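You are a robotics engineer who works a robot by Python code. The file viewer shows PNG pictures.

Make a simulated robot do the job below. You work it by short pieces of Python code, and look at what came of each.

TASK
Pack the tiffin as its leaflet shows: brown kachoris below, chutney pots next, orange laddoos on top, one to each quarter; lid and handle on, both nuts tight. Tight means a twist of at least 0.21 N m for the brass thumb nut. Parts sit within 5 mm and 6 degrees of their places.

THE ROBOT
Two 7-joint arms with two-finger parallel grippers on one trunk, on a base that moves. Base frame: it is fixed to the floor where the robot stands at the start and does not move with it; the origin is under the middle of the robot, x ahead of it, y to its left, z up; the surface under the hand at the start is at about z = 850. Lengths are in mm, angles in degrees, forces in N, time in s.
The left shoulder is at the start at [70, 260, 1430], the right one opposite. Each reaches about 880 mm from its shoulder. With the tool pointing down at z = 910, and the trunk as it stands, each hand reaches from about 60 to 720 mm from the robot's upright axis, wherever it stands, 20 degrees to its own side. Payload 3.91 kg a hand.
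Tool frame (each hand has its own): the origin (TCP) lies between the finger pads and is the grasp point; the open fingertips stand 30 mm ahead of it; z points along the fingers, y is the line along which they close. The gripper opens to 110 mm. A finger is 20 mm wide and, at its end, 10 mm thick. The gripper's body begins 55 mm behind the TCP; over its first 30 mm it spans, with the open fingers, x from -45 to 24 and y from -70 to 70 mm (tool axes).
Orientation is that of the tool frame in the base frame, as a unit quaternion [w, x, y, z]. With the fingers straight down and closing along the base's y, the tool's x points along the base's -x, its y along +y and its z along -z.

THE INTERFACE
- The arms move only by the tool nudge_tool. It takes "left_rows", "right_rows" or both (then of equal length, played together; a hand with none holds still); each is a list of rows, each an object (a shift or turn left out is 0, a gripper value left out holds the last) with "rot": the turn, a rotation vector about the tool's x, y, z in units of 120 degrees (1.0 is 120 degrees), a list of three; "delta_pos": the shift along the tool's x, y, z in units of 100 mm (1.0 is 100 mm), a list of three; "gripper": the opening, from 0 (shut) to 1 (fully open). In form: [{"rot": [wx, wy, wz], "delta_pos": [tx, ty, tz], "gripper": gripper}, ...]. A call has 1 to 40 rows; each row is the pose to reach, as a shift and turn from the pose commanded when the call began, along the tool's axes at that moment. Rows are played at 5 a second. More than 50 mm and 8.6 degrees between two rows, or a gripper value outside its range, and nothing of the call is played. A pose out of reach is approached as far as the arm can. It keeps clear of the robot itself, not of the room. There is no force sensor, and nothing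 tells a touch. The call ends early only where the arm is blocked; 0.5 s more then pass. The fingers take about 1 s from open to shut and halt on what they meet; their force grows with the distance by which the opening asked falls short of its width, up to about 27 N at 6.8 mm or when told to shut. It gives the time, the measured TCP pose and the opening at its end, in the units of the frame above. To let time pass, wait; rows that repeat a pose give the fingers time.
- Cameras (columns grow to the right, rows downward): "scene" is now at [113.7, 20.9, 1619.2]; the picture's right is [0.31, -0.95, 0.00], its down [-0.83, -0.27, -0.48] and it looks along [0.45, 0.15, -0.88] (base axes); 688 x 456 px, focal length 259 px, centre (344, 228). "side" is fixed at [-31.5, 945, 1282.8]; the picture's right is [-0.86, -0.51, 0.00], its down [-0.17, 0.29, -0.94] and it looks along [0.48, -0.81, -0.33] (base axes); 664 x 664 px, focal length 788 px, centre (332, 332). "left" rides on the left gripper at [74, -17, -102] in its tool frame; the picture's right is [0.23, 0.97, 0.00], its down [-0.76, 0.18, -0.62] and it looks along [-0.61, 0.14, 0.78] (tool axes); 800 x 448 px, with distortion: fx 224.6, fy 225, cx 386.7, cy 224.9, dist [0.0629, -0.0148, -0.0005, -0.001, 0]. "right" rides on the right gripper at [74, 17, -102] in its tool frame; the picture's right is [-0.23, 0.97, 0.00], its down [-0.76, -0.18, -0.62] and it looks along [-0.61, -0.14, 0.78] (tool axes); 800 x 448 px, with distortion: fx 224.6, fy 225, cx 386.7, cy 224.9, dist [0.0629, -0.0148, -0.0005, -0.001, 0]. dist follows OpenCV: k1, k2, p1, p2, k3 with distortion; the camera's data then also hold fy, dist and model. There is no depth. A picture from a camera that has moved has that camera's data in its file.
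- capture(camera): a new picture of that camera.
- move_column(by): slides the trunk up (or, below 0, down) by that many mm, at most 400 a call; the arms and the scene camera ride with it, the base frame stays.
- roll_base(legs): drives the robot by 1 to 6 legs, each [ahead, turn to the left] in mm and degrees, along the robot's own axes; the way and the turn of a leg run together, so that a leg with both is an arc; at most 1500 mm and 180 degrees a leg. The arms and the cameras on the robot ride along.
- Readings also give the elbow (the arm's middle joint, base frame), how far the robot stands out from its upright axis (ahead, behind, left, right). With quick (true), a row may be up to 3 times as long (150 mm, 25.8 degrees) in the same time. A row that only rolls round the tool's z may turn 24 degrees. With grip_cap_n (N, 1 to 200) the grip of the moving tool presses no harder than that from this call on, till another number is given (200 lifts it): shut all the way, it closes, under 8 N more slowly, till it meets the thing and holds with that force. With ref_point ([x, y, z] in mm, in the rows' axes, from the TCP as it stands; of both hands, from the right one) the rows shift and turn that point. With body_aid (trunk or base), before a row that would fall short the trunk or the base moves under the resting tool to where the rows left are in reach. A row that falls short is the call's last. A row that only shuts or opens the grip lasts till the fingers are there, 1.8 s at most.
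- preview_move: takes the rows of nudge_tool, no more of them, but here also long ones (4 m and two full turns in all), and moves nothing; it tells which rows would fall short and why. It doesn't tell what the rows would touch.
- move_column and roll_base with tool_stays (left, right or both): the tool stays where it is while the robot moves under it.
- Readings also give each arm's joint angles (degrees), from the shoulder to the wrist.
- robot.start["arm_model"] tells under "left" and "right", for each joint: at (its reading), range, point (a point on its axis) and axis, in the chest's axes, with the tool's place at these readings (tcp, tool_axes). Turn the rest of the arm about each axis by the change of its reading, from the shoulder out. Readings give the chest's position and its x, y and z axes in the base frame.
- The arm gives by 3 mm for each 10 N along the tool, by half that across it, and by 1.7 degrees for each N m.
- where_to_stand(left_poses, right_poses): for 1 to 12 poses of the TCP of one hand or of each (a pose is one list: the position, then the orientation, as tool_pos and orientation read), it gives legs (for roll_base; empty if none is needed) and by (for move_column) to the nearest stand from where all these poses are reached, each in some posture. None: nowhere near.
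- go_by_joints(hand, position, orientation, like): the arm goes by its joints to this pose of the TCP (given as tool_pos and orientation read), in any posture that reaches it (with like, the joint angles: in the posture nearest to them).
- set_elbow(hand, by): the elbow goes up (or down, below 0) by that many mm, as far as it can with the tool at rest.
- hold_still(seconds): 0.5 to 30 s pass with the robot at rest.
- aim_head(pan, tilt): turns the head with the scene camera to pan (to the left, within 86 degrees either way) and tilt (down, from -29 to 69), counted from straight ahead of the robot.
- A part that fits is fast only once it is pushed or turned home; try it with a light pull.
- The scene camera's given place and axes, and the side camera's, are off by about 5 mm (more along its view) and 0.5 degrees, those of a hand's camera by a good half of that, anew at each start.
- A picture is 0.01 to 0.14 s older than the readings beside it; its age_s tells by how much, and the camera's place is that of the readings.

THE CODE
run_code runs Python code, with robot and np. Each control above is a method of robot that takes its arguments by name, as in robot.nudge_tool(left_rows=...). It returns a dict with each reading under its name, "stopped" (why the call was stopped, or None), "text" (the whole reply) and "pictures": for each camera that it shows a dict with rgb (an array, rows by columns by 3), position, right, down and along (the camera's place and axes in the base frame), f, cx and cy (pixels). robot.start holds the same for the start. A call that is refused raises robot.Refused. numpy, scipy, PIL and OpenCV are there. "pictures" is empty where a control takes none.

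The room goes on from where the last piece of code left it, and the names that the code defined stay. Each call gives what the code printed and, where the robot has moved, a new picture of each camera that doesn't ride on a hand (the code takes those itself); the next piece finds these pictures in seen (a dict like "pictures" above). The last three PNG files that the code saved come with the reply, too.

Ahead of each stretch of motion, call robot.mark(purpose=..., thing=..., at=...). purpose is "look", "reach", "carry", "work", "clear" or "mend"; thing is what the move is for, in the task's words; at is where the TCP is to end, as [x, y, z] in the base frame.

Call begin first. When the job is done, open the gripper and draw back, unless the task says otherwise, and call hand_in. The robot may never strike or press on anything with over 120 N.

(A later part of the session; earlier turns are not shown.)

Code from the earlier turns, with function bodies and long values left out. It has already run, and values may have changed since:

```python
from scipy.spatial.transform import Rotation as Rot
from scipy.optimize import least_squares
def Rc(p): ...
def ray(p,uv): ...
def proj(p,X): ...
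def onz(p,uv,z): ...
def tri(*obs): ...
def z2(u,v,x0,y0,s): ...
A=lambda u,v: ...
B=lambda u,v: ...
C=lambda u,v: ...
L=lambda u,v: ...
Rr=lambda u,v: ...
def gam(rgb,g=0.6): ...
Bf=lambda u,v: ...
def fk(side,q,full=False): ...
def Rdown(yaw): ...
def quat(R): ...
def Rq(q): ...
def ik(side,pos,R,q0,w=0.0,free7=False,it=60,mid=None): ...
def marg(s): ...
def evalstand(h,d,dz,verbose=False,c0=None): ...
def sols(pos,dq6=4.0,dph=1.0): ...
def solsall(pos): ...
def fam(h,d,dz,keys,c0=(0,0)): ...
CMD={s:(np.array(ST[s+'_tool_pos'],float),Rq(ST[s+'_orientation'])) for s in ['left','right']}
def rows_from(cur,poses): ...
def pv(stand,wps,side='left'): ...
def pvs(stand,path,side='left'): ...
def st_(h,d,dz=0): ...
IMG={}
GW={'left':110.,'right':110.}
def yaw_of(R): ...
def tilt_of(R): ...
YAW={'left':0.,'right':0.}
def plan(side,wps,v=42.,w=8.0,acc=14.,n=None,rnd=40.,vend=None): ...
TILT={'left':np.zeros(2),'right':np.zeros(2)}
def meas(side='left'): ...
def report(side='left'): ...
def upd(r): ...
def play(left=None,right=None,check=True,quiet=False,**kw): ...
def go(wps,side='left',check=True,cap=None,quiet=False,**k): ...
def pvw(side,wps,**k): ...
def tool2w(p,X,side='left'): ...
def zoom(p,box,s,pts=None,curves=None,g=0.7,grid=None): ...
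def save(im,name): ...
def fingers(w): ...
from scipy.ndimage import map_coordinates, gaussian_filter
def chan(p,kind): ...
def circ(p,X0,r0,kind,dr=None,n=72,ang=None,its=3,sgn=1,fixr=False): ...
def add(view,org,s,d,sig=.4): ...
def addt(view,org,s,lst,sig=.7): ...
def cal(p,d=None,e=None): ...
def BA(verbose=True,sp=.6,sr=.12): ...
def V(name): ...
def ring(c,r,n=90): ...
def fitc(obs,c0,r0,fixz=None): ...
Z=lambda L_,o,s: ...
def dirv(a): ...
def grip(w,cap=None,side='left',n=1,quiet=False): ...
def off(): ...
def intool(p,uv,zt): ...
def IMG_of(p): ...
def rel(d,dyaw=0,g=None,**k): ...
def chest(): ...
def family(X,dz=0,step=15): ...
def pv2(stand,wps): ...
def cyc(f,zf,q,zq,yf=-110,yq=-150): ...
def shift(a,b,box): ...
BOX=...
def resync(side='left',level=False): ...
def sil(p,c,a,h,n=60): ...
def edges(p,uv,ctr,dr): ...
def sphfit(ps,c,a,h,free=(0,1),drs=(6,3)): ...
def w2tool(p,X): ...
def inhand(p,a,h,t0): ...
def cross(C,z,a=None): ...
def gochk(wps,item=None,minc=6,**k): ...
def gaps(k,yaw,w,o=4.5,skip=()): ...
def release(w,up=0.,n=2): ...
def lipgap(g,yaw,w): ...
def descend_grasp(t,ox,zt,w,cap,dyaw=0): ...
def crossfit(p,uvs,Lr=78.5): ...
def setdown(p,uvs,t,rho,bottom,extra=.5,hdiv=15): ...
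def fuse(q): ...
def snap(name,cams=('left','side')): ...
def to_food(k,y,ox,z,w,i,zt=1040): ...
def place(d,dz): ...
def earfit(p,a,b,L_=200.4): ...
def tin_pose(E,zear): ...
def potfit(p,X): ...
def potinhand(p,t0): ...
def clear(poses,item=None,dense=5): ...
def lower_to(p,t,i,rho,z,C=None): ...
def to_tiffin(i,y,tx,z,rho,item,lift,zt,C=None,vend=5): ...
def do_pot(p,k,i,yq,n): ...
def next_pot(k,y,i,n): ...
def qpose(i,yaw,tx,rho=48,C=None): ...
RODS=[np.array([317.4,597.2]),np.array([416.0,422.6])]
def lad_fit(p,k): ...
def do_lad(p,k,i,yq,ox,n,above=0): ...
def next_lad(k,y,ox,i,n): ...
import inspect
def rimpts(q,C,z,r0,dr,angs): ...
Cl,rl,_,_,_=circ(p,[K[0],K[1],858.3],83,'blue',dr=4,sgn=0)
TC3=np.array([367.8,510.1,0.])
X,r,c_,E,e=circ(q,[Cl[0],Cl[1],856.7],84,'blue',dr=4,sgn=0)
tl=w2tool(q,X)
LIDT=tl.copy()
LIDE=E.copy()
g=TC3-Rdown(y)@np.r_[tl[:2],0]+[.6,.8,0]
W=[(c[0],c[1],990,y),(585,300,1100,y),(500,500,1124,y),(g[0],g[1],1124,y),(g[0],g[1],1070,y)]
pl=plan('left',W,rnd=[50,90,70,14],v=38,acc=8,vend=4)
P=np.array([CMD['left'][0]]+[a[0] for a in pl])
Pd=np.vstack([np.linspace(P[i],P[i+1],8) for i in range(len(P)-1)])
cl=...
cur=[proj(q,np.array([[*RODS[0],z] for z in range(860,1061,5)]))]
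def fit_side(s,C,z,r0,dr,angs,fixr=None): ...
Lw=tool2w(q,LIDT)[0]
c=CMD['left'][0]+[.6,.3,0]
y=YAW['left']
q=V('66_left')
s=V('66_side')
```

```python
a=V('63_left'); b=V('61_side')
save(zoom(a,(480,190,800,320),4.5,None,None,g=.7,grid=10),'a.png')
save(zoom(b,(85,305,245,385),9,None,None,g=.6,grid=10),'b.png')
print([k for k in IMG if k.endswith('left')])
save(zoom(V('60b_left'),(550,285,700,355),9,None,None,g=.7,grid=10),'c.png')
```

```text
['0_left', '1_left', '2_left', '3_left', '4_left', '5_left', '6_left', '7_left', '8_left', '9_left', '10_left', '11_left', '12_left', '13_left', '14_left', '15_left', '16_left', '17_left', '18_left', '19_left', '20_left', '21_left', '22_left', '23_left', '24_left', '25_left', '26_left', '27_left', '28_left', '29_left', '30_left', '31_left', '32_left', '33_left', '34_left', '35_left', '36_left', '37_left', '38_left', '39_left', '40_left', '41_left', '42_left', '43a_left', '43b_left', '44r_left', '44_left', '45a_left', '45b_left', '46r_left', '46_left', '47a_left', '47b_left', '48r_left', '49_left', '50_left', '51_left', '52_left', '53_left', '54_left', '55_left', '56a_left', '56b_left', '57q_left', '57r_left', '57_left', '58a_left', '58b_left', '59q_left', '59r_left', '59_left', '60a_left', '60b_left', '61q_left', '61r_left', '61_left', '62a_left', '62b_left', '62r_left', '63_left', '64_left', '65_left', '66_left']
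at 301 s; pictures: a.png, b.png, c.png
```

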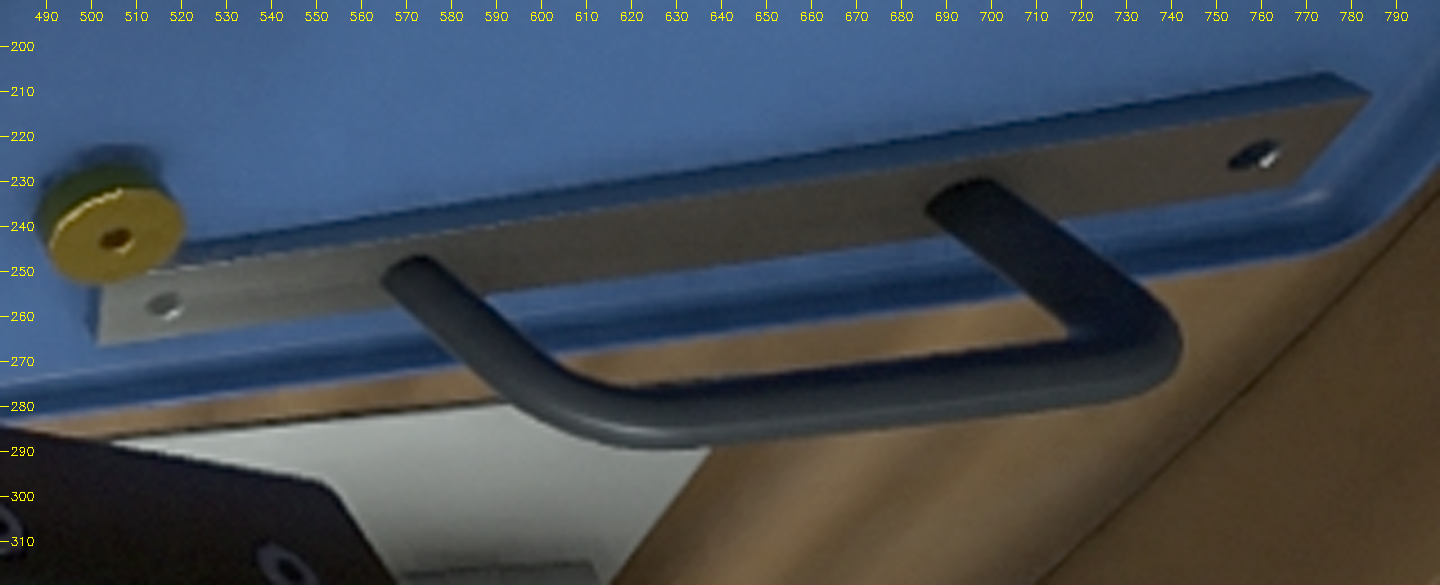

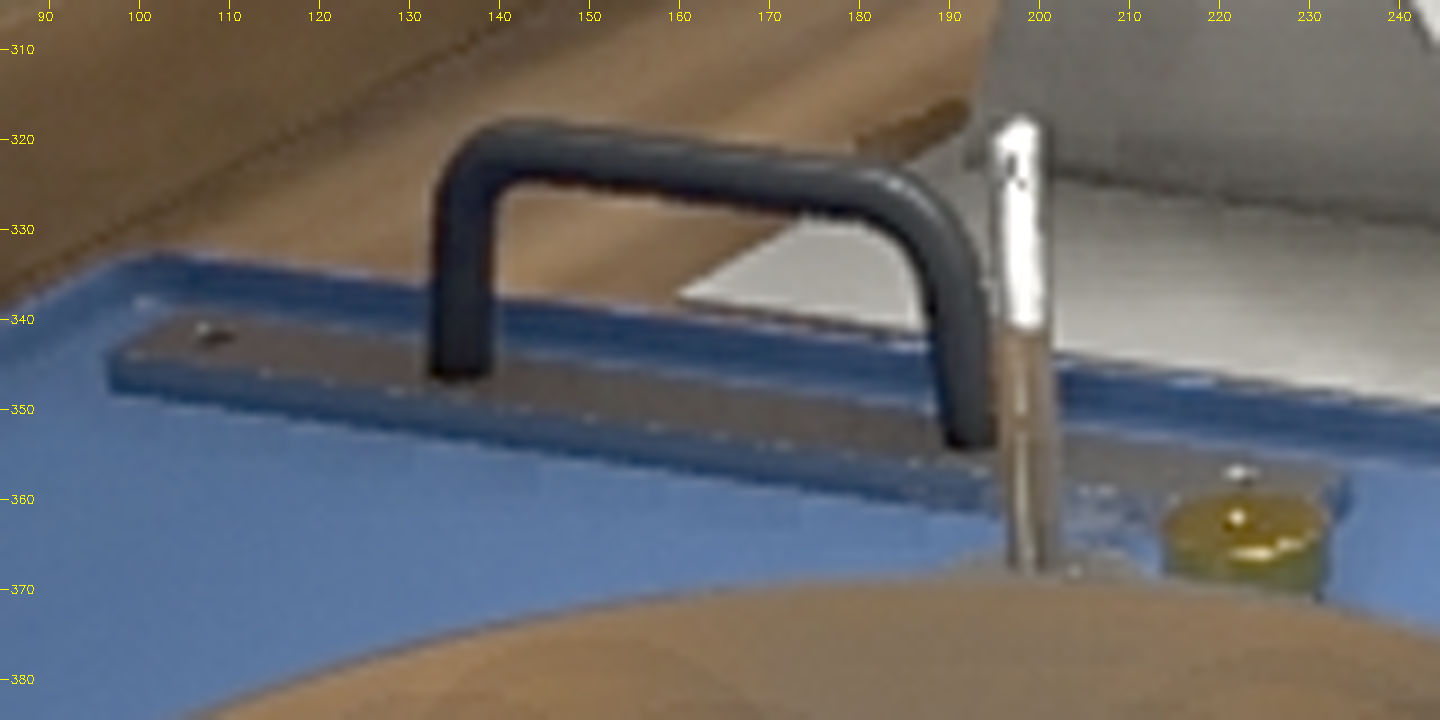

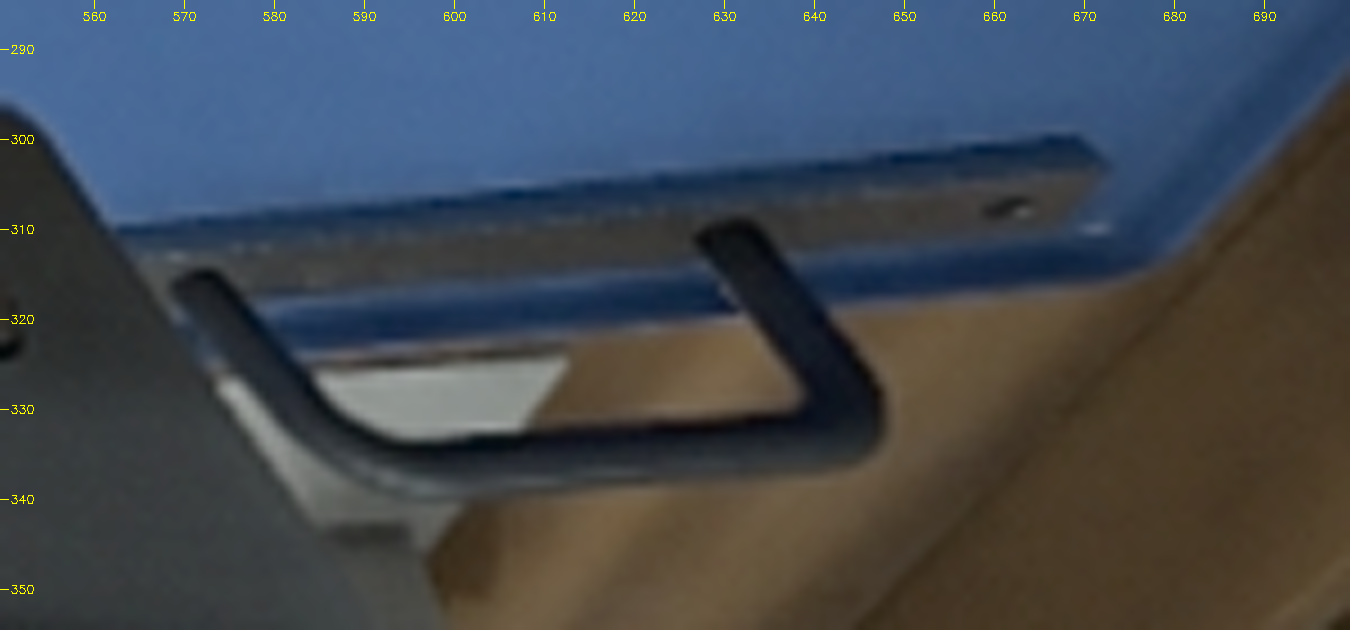

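```python
hn=(516.2,257.6); hf=(758.4,224.2)
for z in (857,858,859,860):
    A,B=onz(a,hn,z),onz(a,hf,z); print(z,A,B,np.linalg.norm(A-B),np.degrees(np.arctan2(*(B-A)[1::-1])), onz(a,(572.3,251.2),z), onz(a,(694.5,235),z))
print(tri((a,hn),(b,(222.4,357.5))),tri((a,hf),(b,(108.3,341.8)),(V('60b_left'),(661.5,307.7))))
z=858.5; A,B=onz(a,hn,z),onz(a,hf,z); u=(B-A)/np.linalg.norm(B-A); nrm=np.array([-u[1],u[0],0]); M=(A+B)/2
def onpl(p,uv):
    o,v=ray(p,uv); X=o+v*((M-o)@nrm)/(v@nrm); return np.round([(X-M)@u,X[2]-M[2]],1)
print('side', [onpl(b,x) for x in [(135.7,345.8),(135.9,335),(136.2,327),(138.5,323),(143,321.3),(160,323),(180,325.7),(186,327.5),(189.5,333),(191,342),(192.6,353.2)]])
print('hand',[onpl(a,x) for x in [(572.3,251.2),(585,262.5),(598,274),(611,280.5),(625,282.3),(660,279),(710,273.7),(730,268),(720,255),(694.5,235)]])
print('corners',[np.round([(onz(a,x,z)-M)@u,(onz(a,x,z)-M)@nrm],1) for x in [(501.7,266.3),(784,210.5),(767.5,231),(560,244.3),(650,250)]], M, u)
print('hole',[np.round([(onz(a,x,z)-M)@u,(onz(a,x,z)-M)@nrm],1) for x in [(752.7,226.3),(764.3,222.5),(758,221),(758,227.3),(512.3,258.3),(520,257),(516,254.7),(516,260.8)]])
```

```text
857 [666.97  79.15 857.  ] [866.57 119.28 857.  ] 203.59509845458982 11.368077565142459 [719.37  87.98 857.  ] [819.03 107.66 857.  ]
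858 [666.19  80.21 858.  ] [864.63 120.11 858.  ] 202.41063554379022 11.368077565142453 [718.29  88.99 858.  ] [817.37 108.56 858.  ]
859 [665.42  81.28 859.  ] [862.7  120.94 859.  ] 201.2261726329904 11.368077565142462 [717.21  90.   859.  ] [815.71 109.46 859.  ]
860 [664.65  82.34 860.  ] [860.76 121.77 860.  ] 200.04170972219077 11.368077565142451 [716.13  91.01 860.  ] [814.06 110.35 860.  ]
(array([663.99,  86.08, 862.18]), array([1.7, 1.7])) (array([869.17, 118.52, 856.56]), array([0.82, 1.61, 0.84]))
side [array([54. ,  0.4]), array([52. , 18.5]), array([50.2, 31.9]), array([45.4, 38.9]), array([37.1, 42.6]), array([ 7.1, 43.3]), array([-27.5,  42.9]), array([-37.6,  41.3]), array([-43.1,  33.1]), array([-44.7,  18.9]), array([-46.3,   1. ])]
hand [array([-49.4,   1.4]), array([-47.8,  16.9]), array([-46.3,  30.9]), array([-41.7,  38.8]), array([-33.6,  41.9]), array([-9.2, 42.3]), array([24.6, 42.7]), array([40.8, 39.8]), array([46.4, 26.5]), array([50. ,  1.7])]
corners [array([-114.5,  -11.1]), array([113.5,  12.5]), array([115.1, -11.4]), array([-62. ,  11.1]), array([ 22.6, -15.3])] [764.74 100.63 858.5 ] [0.98 0.2  0.  ]
hole [array([97.4, -1.7]), array([104.9,   1. ]), array([98. ,  4.4]), array([103.1,  -4.1]), array([-104.7,   -0.3]), array([-97.2,   0.1]), array([-101.6,    4.6]), array([-100.6,   -5.1])]
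at 301 s; pictures: none, as the robot has not moved
```

```python
print(BOX); print([k for k in IMG if k.endswith('scene')])
sc=dict(seen['scene']); sc['cam']='scene'
save(zoom(sc,(200,100,300,240),7,None,None,g=.8,grid=10),'a.png')
save(zoom(b,(160,160,310,370),5,None,None,g=.6,grid=10),'b.png')
```

```text
{'rail': ((-24, 24), (-60, 60), (-105, -55)), 'motor': ((-46, -20), (-35, 35), (-110, -60)), 'flange': ((-42, 42), (-42, 42), (-145, -100)), 'cam': ((30, 98), (-38, 5), (-135, -80)), 'wrist': ((-52, 52), (-52, 52), (-300, -140))}
['0_scene', '1_scene', '2_scene', '12_scene', '15_scene']
at 301 s; pictures: a.png, b.png
```

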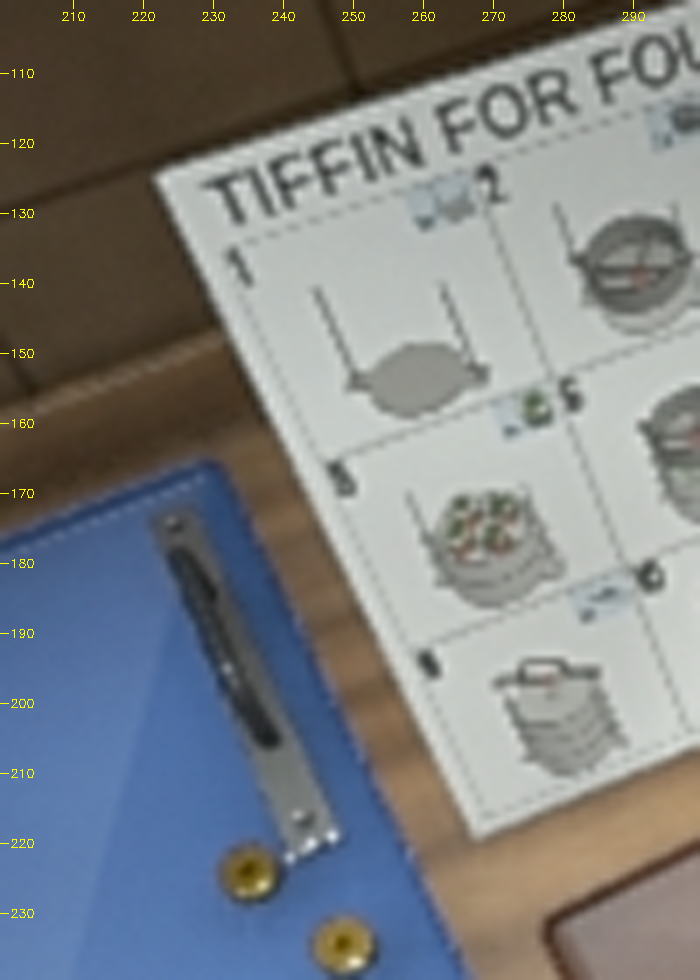

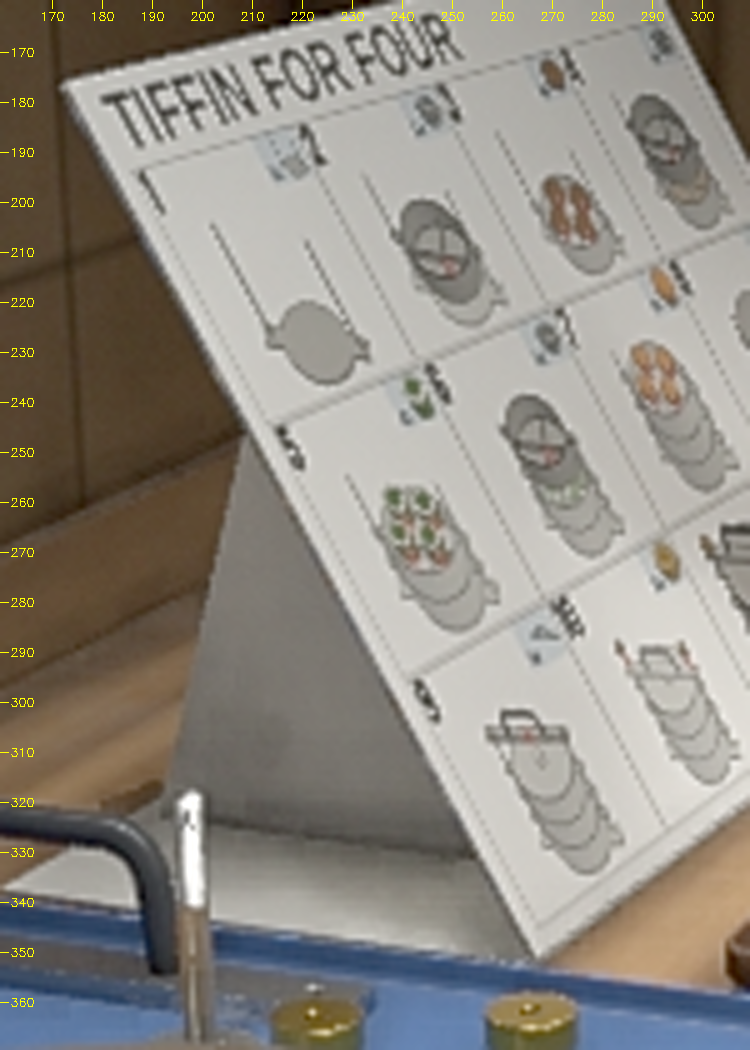

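```python
scc=cal(sc)
tl_,e1=tri((scc,(221.5,124.7)),(b,(172,176.3))); bl_,e2=tri((scc,(267.5,219.3)),(b,(267,351.5)))
print(tl_,e1,bl_,e2); 
for X in (tl_,bl_): print(np.round([(X-M)@u,(X-M)@nrm,X[2]],1))
print('check',tri((scc,(242.8,216.8)),(b,(222.4,357.5))), tri((scc,(248.5,234.3)),(b,(265.7,361.3))))
print({s:[j['range'] for j in robot.start['arm_model'][s]['joints']] for s in ['left']} if 'joints' in robot.start['arm_model']['left'] else robot.start['arm_model']['left'])
```

```text
[ 785.25   39.   1114.01] [0.81 0.81] [637.6   11.62 852.27] [0.55 0.55]
[   8.   -64.5 1114. ]
[-142.2  -62.2  852.3]
check (array([666.15,  85.06, 860.46]), array([0.86, 0.86])) (array([593.66,  74.99, 865.55]), array([1.13, 1.13]))
{'at': [90.23, 45.24, -96.51, 89.36, -83.65, 0.23, 134.12], 'range': [[-66.0, 170.0], [-23.0, 147.0], [-147.0, 147.0], [2.0, 144.0], [-84.0, 84.0], [-115.0, 115.0], [-172.0, 172.0]], 'point': [[69.7, 187.6, 0.1], [69.7, 259.9, 0.1], [149.6, 340.5, 0.5], [358.0, 506.9, -2.1], [545.3, 368.7, -27.7], [545.5, 368.9, -105.2], [545.5, 368.9, -160.2]], 'axis': [[0.0, -1.0, -0.0002], [-0.0042, -0.0002, 1.0], [-0.7041, -0.7101, -0.0031], [-0.0764, 0.08, -0.9939], [-0.6962, -0.7178, -0.0043], [-0.7178, 0.6962, -0.0001], [-0.0002, -0.0001, 1.0]], 'slides': [False, False, False, False, False, False, False], 'tcp': [545.5, 368.9, -295.2], 'tool_axes': [[-1.0, 0.0, -0.0002], [0.0, 1.0, 0.0001], [0.0002, 0.0001, -1.0]]}
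at 301 s; pictures: none, as the robot has not moved
```

```python
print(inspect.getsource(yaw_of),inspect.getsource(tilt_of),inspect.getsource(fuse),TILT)
def tiltv(yaw,roll,pitch):  # top of the tool leans to tool -y by roll and to tool -x by pitch
    d=roll*dirv(yaw-90)+pitch*dirv(yaw); return np.cross([0,0,1],d)[:2]
def Rt(yaw,roll,pitch): return Rot.from_rotvec([*tiltv(yaw,roll,pitch),0],degrees=True).as_matrix()@Rdown(yaw)
z=859.7; A,B=onz(a,hn,z),onz(a,hf,z); M=(A+B)/2; print(A,B,M)
HG=M+[0,0,41.5]
ppq=V('66_left'); Rtool=Rq(ppq['st']['left_orientation']); cpos=w2tool(ppq,ppq['position']); cR=Rtool.T@Rc(ppq)
def camat(pos,R):
    q=dict(ppq); q['position']=pos+R@cpos; q['right'],q['down'],q['along']=(R@cR).T; return q
edge=np.vstack([np.linspace(bl_,tl_,80),np.linspace(tl_,tl_-200*nrm,40)])
def lclear(pos,R):
    X=(edge-pos)@R; out={}
    for k,bb in BOX.items():
        bb=np.array(bb); d=np.linalg.norm(np.maximum(0,np.maximum(bb[:,0]-X,X-bb[:,1])),axis=1).min()
        if k=='wrist': d=np.min(np.hypot(np.maximum(0,np.hypot(X[:,0],X[:,1])-62),np.maximum(0,X[:,2]+140)))
        out[k]=round(d,1)
    return out
for roll,pitch in ((0,0),(10,8),(12,8),(12,10),(14,10)):
    R=Rt(-168.6,roll,pitch); pos=HG-R@[0,0,17]
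    print(roll,pitch,pos,proj(camat(pos,R),[B,A]).round(0).tolist(),lclear(pos,R),lclear(pos+[0,0,45],R),lclear(pos+[0,0,100],R))
for roll,pitch in ((12,9),):
    R=Rt(-168.6,roll,pitch); pos=HG-R@[0,0,17]
    tv=tiltv(-168.6,roll,pitch)
    W=[(369,511,1090,-105.5,44),(520,500,1090,-112,40),(720,230,1040,-155,36,tv*.9),(*(pos+[0,0,45]),-168.6,36,tv),(*pos,-168.6,36,tv)]
    print(pvw('left',W))
    R2=Rt(-60.5,roll,pitch); tv2=tiltv(-60.5,roll,pitch); p2=np.array([366.7,509.9,1066+41.5])-R2@[0,0,17]
    print(p2,pvw('left',[(369,511,1100,-105.5,44),(*(p2+[0,0,30]),-60.5,10,tv2),(*(p2-[0,0,30]),-60.5,10,tv2)]))
```

```text
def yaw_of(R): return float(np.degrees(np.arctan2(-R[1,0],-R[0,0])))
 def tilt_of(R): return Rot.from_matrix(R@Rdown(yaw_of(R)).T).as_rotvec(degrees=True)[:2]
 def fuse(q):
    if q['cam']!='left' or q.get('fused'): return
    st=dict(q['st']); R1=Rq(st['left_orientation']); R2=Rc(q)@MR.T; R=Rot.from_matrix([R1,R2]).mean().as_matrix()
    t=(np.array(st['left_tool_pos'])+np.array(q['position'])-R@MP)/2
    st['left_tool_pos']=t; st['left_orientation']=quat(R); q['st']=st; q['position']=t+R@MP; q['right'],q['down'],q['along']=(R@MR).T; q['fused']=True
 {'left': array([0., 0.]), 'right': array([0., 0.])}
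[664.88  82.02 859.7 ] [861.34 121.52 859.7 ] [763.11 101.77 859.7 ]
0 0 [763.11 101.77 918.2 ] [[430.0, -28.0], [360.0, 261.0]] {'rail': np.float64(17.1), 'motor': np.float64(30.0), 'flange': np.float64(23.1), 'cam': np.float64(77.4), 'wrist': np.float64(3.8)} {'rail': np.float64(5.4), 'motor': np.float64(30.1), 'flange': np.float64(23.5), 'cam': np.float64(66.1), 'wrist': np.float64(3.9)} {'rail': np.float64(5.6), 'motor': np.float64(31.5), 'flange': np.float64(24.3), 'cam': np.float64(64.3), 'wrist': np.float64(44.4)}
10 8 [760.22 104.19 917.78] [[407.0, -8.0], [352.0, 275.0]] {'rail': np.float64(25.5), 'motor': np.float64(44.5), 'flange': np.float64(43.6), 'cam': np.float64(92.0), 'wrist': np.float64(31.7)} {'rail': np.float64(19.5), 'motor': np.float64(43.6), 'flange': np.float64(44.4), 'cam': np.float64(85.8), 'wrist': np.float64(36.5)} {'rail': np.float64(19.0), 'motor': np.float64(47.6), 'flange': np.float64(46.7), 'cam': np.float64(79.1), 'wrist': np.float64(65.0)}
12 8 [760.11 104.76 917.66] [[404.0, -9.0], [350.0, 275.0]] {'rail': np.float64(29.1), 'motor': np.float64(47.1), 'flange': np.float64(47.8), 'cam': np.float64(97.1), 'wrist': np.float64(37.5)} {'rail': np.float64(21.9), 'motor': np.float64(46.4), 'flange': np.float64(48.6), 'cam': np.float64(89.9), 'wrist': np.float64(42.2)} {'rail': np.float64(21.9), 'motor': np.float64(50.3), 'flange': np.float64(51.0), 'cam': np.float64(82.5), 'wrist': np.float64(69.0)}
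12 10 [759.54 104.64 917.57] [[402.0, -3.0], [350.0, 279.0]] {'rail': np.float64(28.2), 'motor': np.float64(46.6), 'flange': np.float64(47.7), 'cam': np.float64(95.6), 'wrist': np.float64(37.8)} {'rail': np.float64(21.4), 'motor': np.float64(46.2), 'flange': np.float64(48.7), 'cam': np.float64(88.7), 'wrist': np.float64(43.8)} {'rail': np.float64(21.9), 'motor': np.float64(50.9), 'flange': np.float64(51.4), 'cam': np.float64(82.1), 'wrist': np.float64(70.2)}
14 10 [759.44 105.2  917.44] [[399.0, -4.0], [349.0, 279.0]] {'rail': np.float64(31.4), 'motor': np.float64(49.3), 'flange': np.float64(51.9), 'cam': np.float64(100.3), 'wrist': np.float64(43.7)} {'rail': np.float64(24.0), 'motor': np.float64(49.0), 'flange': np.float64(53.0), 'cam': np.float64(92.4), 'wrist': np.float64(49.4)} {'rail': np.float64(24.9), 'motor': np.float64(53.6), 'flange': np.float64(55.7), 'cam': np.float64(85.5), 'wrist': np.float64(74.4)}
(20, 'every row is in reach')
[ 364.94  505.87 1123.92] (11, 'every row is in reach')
at 301 s; pictures: scene, side
```

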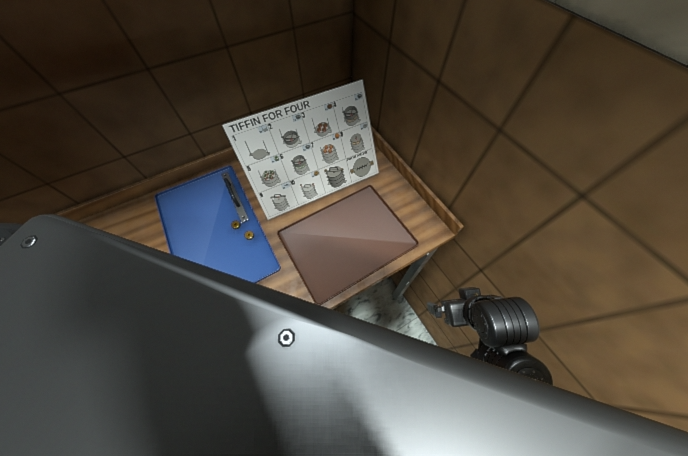

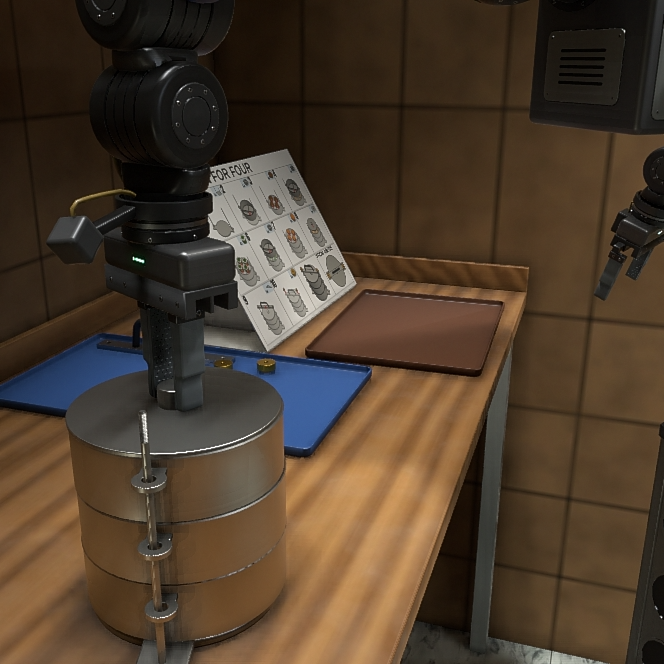

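```python
for roll,pitch,sh in ((12,14,6),(12,16,4),(12,18,3),(12,20,0)):
    R=Rt(-168.6,roll,pitch); pos=HG+sh*u-R@[0,0,17]
    print(roll,pitch,sh,pos,proj(camat(pos,R),[B,A]).round(0).tolist(),proj(camat(pos+[0,0,40],R),[B,A]).round(0).tolist(),min(lclear(pos,R).values()),min(lclear(pos+[0,0,45],R).values()),min(lclear(pos+[0,0,100],R).values()))
    tv=tiltv(-168.6,roll,pitch)
    W=[(369,511,1090,-105.5,44),(520,500,1090,-112,40),(720,230,1040,-155,36,tv*.9),(*(pos+[0,0,45]),-168.6,36,tv),(*pos,-168.6,36,tv)]
    print(pvw('left',W))
    R2=Rt(-60.5,roll,pitch); tv2=tiltv(-60.5,roll,pitch); p2=np.array([366.7,509.9,1066+41.5])+sh*dirv(119.5)-R2@[0,0,17]
    print(p2,pvw('left',[(369,511,1100,-105.5,44),(*(p2+[0,0,30]),-60.5,10,tv2),(*(p2-[0,0,30]),-60.5,10,tv2)]))
```

```text
12 14 6 [764.3  105.58 917.33] [[396.0, 23.0], [349.0, 291.0]] [[380.0, 40.0], [345.0, 266.0]] 28.1 21.7 21.9
(20, 'every row is in reach')
[ 362.71  509.85 1123.63] (11, 'every row is in reach')
12 16 4 [761.78 105.06 917.17] [[395.0, 24.0], [349.0, 293.0]] [[379.0, 43.0], [345.0, 268.0]] 26.8 20.8 22.0
(20, 'every row is in reach')
[ 363.98  507.62 1123.47] (11, 'every row is in reach')
12 18 3 [760.25 104.74 917.  ] [[393.0, 27.0], [349.0, 296.0]] [[378.0, 48.0], [344.0, 272.0]] 25.9 20.4 22.1
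(20, 'every row is in reach')
[ 364.76  506.26 1123.3 ] (11, 'every row is in reach')
12 20 0 [756.77 104.02 916.81] [[393.0, 26.0], [349.0, 297.0]] [[377.0, 49.0], [344.0, 273.0]] 24.5 20.2 22.4
(20, 'every row is in reach')
[ 366.53  503.17 1123.11] (11, 'every row is in reach')
at 301 s; pictures: scene, side
```

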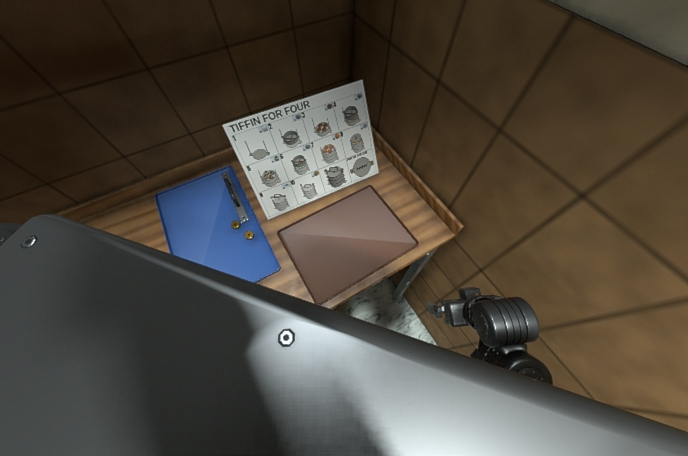

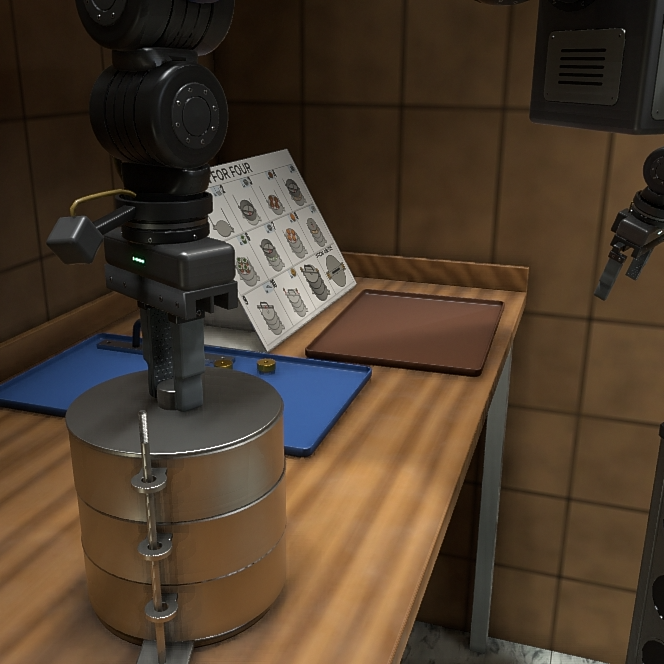

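```python
def Rv(yaw,roll,pitch): return Rdown(yaw)@Rot.from_euler('XY',[-roll,pitch],degrees=True).as_matrix()
R=Rv(-168.6,12,16); print(-R[:,2]@u,-R[:,2]@nrm,R[:,1]@u)
assert -R[:,2]@u<-.2 and -R[:,2]@nrm>.15
VS=[-105.5,0.,0.]
def planv(wps,v=42.,w=8.0,acc=14.,rnd=40.,vend=None,n=None):
    """wps: (x,y,z,yaw,width,roll,pitch)"""
    K=[np.r_[CMD['left'][0],VS[0],GW['left'],VS[1],VS[2]]]
    assert np.degrees(Rot.from_matrix(Rv(*VS).T@CMD['left'][1]).magnitude())<.05
    for q in wps: K.append(np.array([K[-1][i] if (i>=len(q) or q[i] is None) else q[i] for i in range(7)],float))
    K=np.array(K)
    def dist(a,b): return max(np.linalg.norm(a[:3]-b[:3]),np.hypot(a[3]-b[3],np.linalg.norm(a[5:]-b[5:]))*v/w,1e-6)
    pts=[K[0]]
    for i in range(1,len(K)-1):
        la,lb=dist(K[i-1],K[i]),dist(K[i],K[i+1]); r=rnd[i-1] if np.ndim(rnd) else rnd
        a=K[i]+(K[i-1]-K[i])*min(r/la,.5 if i>1 else .9); b=K[i]+(K[i+1]-K[i])*min(r/lb,.5 if i<len(K)-2 else .9)
        for t in np.linspace(0,1,12): pts.append((1-t)**2*a+2*t*(1-t)*K[i]+t*t*b)
    pts.append(K[-1]); pts=np.array(pts)
    s=np.r_[0,np.cumsum([dist(pts[i],pts[i+1]) for i in range(len(pts)-1)])]; Lg=s[-1]
    ss=np.linspace(0,Lg,600); sm=(ss[1:]+ss[:-1])/2
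    vv=np.minimum(v,np.minimum(np.sqrt(2*acc*sm),np.sqrt(2*(vend or acc)*(Lg-sm))))
    tt=np.r_[0,np.cumsum(np.diff(ss)/vv)]; N=n or max(1,int(np.ceil(tt[-1])))
    si=np.interp(np.arange(1,N+1)/N*tt[-1],tt,ss)
    Q=np.array([np.interp(si,s,pts[:,k]) for k in range(7)]).T
    return [(q[:3],Rv(q[3],q[5],q[6]),q[4],q[3],q[5],q[6]) for q in Q]
def playv(pl,**k):
    global VS
    r=play(left=pl,**k); VS=[pl[-1][3],pl[-1][4],pl[-1][5]]; return r
pos=HG+3*u-R@[0,0,17]; hov=pos+[0,0,45]
c=CMD['left'][0].copy()
robot.mark(purpose='clear',thing='lid',at=[c[0],c[1],1100]); release(42,up=4.5)
snap('67'); save(zoom(V('67_side'),(50,320,310,500),5,g=.6,grid=10),'c.png')
print(CMD['left'][0],YAW['left'],GW['left'])
c=CMD['left'][0].copy()
if abs(YAW['left']+105.5)<1e-6:
    W=[(c[0],c[1],1100,-105.5,42),(520,490,1100,-115,38,0,0),(725,215,1035,-160,34,12,14),(hov[0]-4,hov[1]+14,hov[2]+35,-168.6,34,12,16),(*hov,-168.6,34,12,16)]
    pl=planv(W,rnd=[30,100,80,25],v=45,acc=11,vend=7,w=7.5)
    cl=clear(pl); lc=min(min(lclear(q[0],q[1]).values()) for q in pl); print(len(pl),cl,lc); assert cl[0]>10 and lc>15
    robot.mark(purpose='reach',thing='handle',at=list(pos))
    playv(pl); snap('68'); p=V('68_left')
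    save(zoom(p,(250,0,550,300),4,proj(p,[A,B,HG]),g=.7,grid=20),'b.png')
```

```text
-0.27574866397926134 0.19970394171712286 0.000544976466249264
left t 302.4 pos [ 368.8  511.8 1053.9] yaw -105.53 tilt [0. 0.] w 41.8 | meas-cmd [-0.34 -0.69  0.4 ] [ 0.    0.   -0.03] | q [61.8, 137.9, -120.8, 112.9, -36.6, 2.4, -9.0] stopped None
67 fused [ 368.43  511.34 1054.18] -cmd [-0.71 -1.15  0.68]
[ 369.14  512.49 1053.5 ] -105.5 42
20 (63.2, 'fing', 3) 19.9
left t 306.7 pos [761.4 104.3 962.4] yaw -165.32 tilt [ -7.98 -18.34] w 34.9 | meas-cmd [ 0.61 -0.47  0.22] [ 0.06 -0.13 -0.12] | q [50.9, 70.6, -74.9, 92.0, -49.2, -21.9, -29.1] stopped None
68 fused [761.   104.92 961.99] -cmd [ 0.22  0.15 -0.2 ]
at 307 s; pictures: scene, side, c.png, b.png
```

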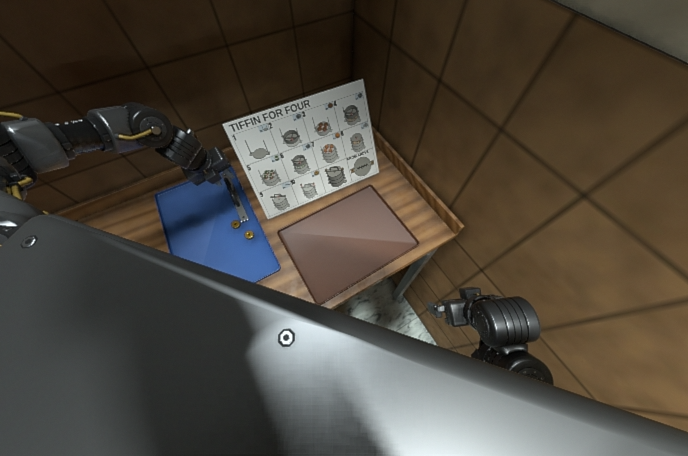

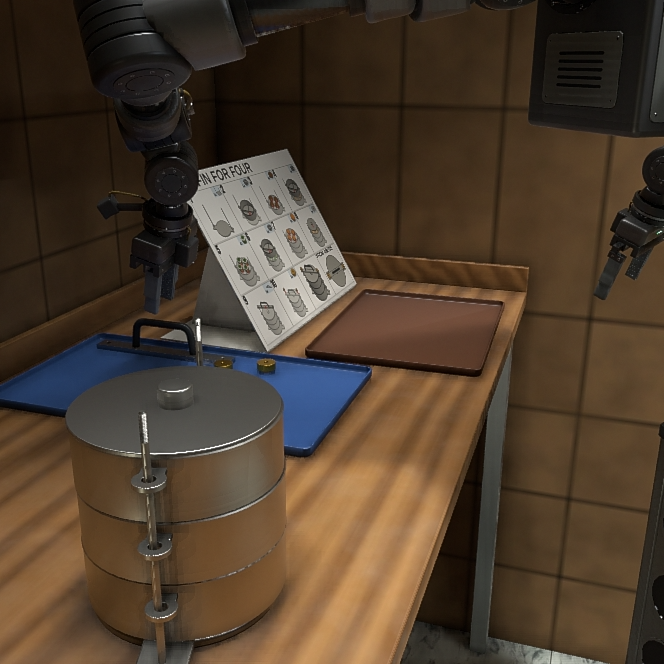

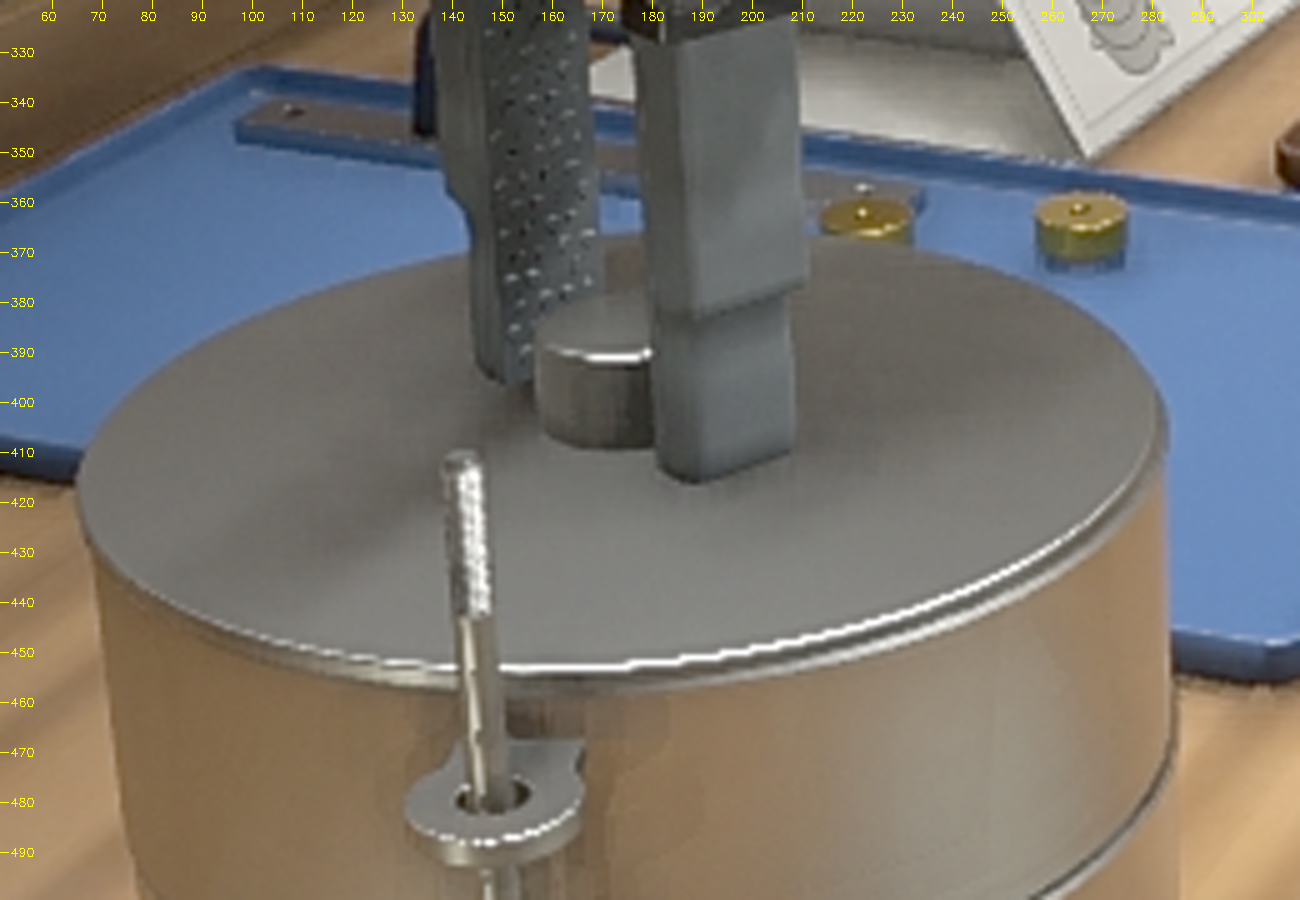

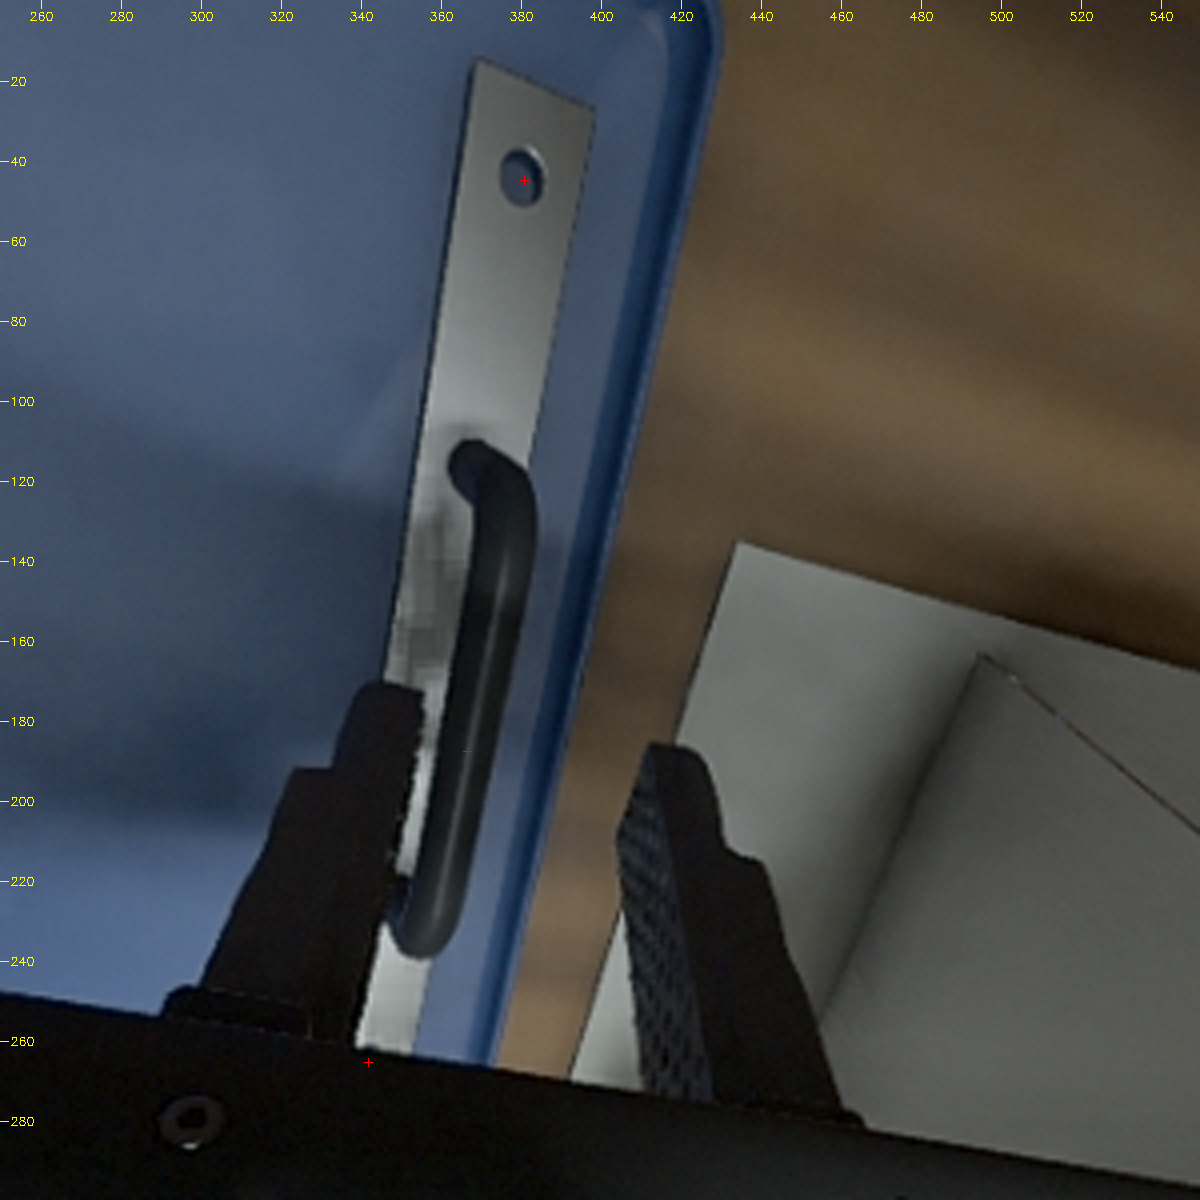

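```python
def edgepts(p,P0,du,dn,al,n0,dn_=2.5,kind=None,sgn=0):
    """search an edge along dn near offset n0, at stations al along du from P0 (all 3D)"""
    img=gaussian_filter(p['rgb'].astype(float),(.5,.5,0)) if kind is None else gaussian_filter(chan(p,kind),.5)[...,None]; out=[]
    for s_ in al:
        ns=np.linspace(n0-dn_,n0+dn_,51); uv=proj(p,P0+s_*du+ns[:,None]*dn)
        v=np.array([map_coordinates(img[...,k],[uv[:,1],uv[:,0]],order=3,mode='nearest') for k in range(img.shape[2])]); g=np.gradient(v,axis=1)
        g=np.linalg.norm(g,axis=0) if sgn==0 else g.sum(0)*sgn; k=g.argmax()
        if 0<k<50: out.append((s_,ns[k]))
    return np.array(out)
def linefit(E):
    f=least_squares(lambda c:E[:,1]-c[0]-c[1]*E[:,0],[np.median(E[:,1]),0],loss='cauchy',f_scale=.15); return f.x[0],np.degrees(f.x[1]),np.median(np.abs(f.fun)),len(E)
u=(B-A)/np.linalg.norm(B-A); nrm=np.array([-u[1],u[0],0])
print('right',linefit(edgepts(p,M,u,nrm,list(range(58,112,3))+list(range(-92,-68,2)),-12,kind='red',sgn=1)))
print('left',linefit(edgepts(p,M,u,nrm,range(5,112,3),12,kind='white',sgn=-1)),linefit(edgepts(p,M,u,nrm,range(5,112,3),12,kind='red',sgn=-1)))
print('end',linefit(edgepts(p,M,nrm,u,range(-10,11,1),114,dn_=3,kind='red',sgn=-1)))
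print('rod',linefit(edgepts(p,HG,u,nrm,range(-25,30,2),-5,kind='lum',sgn=-1)),linefit(edgepts(p,HG,u,nrm,range(-25,30,2),5,kind='lum',sgn=1)))
Xh,rh,c_,E,e=circ(p,B,4.6,'red',dr=2,sgn=-1); print(Xh,rh,e,(Xh-M)@u,(Xh-M)@nrm)
save(zoom(p,(355,5,405,65),16,E,None,g=.7,grid=5),'a.png')
```

```text
right (np.float64(-11.425281818887019), np.float64(0.052958175184638065), np.float64(0.09260564381744052), 30)
left (np.float64(12.127975284555179), np.float64(-0.05834160465137173), np.float64(0.07596545384761334), 36) (np.float64(13.152750863433312), np.float64(-0.13559370300746157), np.float64(0.1390481832804501), 36)
end (np.float64(114.34910916327304), np.float64(-0.060402718474044374), np.float64(0.10910916327304676), 21)
rod (np.float64(-5.673486290267634), np.float64(-0.0706755874876276), np.float64(0.07471981197007516), 28) (np.float64(6.1663517059929545), np.float64(0.10243650761708023), np.float64(0.06430283465729866), 28)
[861.61 121.97 859.7 ] 3.959174064375192 0.13567877330652145 100.54509384933502 0.3862410715060131
at 307 s; pictures: a.png
```

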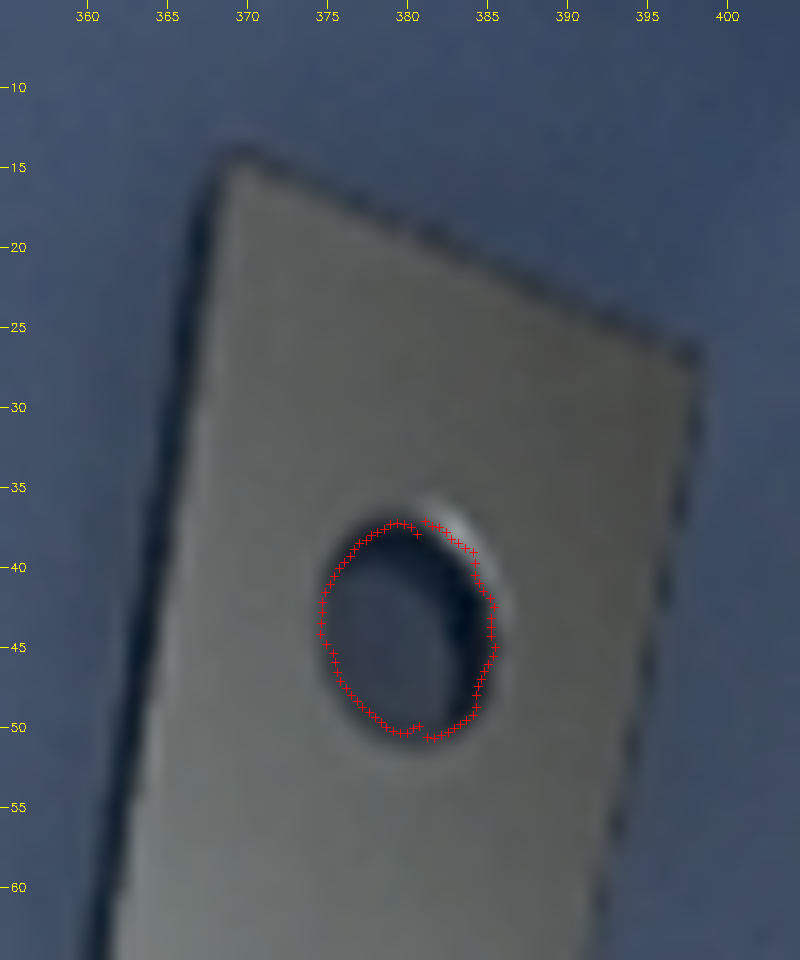

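```python
M=M+.3*nrm+.2*u; HG=M+[0,0,41.5]; R=Rv(-168.6,12,16); pos=HG+3*u-R@[0,0,17]-[.2,.15,0]
robot.mark(purpose='reach',thing='handle',at=list(pos))
playv(planv([(*pos,-168.6,32,12,16)],v=16,acc=6,vend=4))
grip(0,cap=200)
snap('69'); p=V('69_left')
print('right',linefit(edgepts(p,M,u,nrm,list(range(62,110,2)),-11.8,kind='red',sgn=1)))
print('left',linefit(edgepts(p,M,u,nrm,range(20,106,2),11.8,kind='white',sgn=-1)))
Xh,rh,c_,E,e=circ(p,M+100.2*u,4.2,'red',dr=2,sgn=-1); print(Xh,rh,e,(Xh-M)@u,(Xh-M)@nrm,c_)
save(zoom(p,(250,0,550,300),4,proj(p,[Xh,HG]),g=.7,grid=20),'b.png'); save(zoom(V('69_side'),(85,255,245,385),7,None,None,g=.6,grid=10),'c.png')
```

```text
left t 308.4 pos [761.8 105.6 916.2] yaw -165.33 tilt [ -7.97 -18.32] w 32.8 | meas-cmd [ 1.08  0.65 -0.98] [ 0.07 -0.11 -0.14] | q [46.6, 67.2, -76.3, 86.2, -42.4, -21.3, -33.1] stopped None
left t 309.2 pos [761.1 104.9 917.6] yaw -165.33 tilt [ -7.97 -18.32] w 10.9 | meas-cmd [ 0.38 -0.05  0.42] [ 0.07 -0.11 -0.14] | q [46.7, 67.3, -76.2, 86.2, -42.5, -21.3, -33.0] stopped None
69 fused [760.9  105.26 917.78] -cmd [0.18 0.31 0.59]
right (np.float64(-11.862451286560928), np.float64(-0.028260528503623546), np.float64(0.09358788948035446), 24)
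left (np.float64(11.49465803563053), np.float64(0.03433273208196321), np.float64(0.05141223492628951), 43)
[861.36 121.62 859.7 ] 4.075677110524749 0.08780041657640636 100.03448580125824 -0.20138425512361233 [399.28  23.79]
at 309 s; pictures: scene, side, b.png, c.png
```

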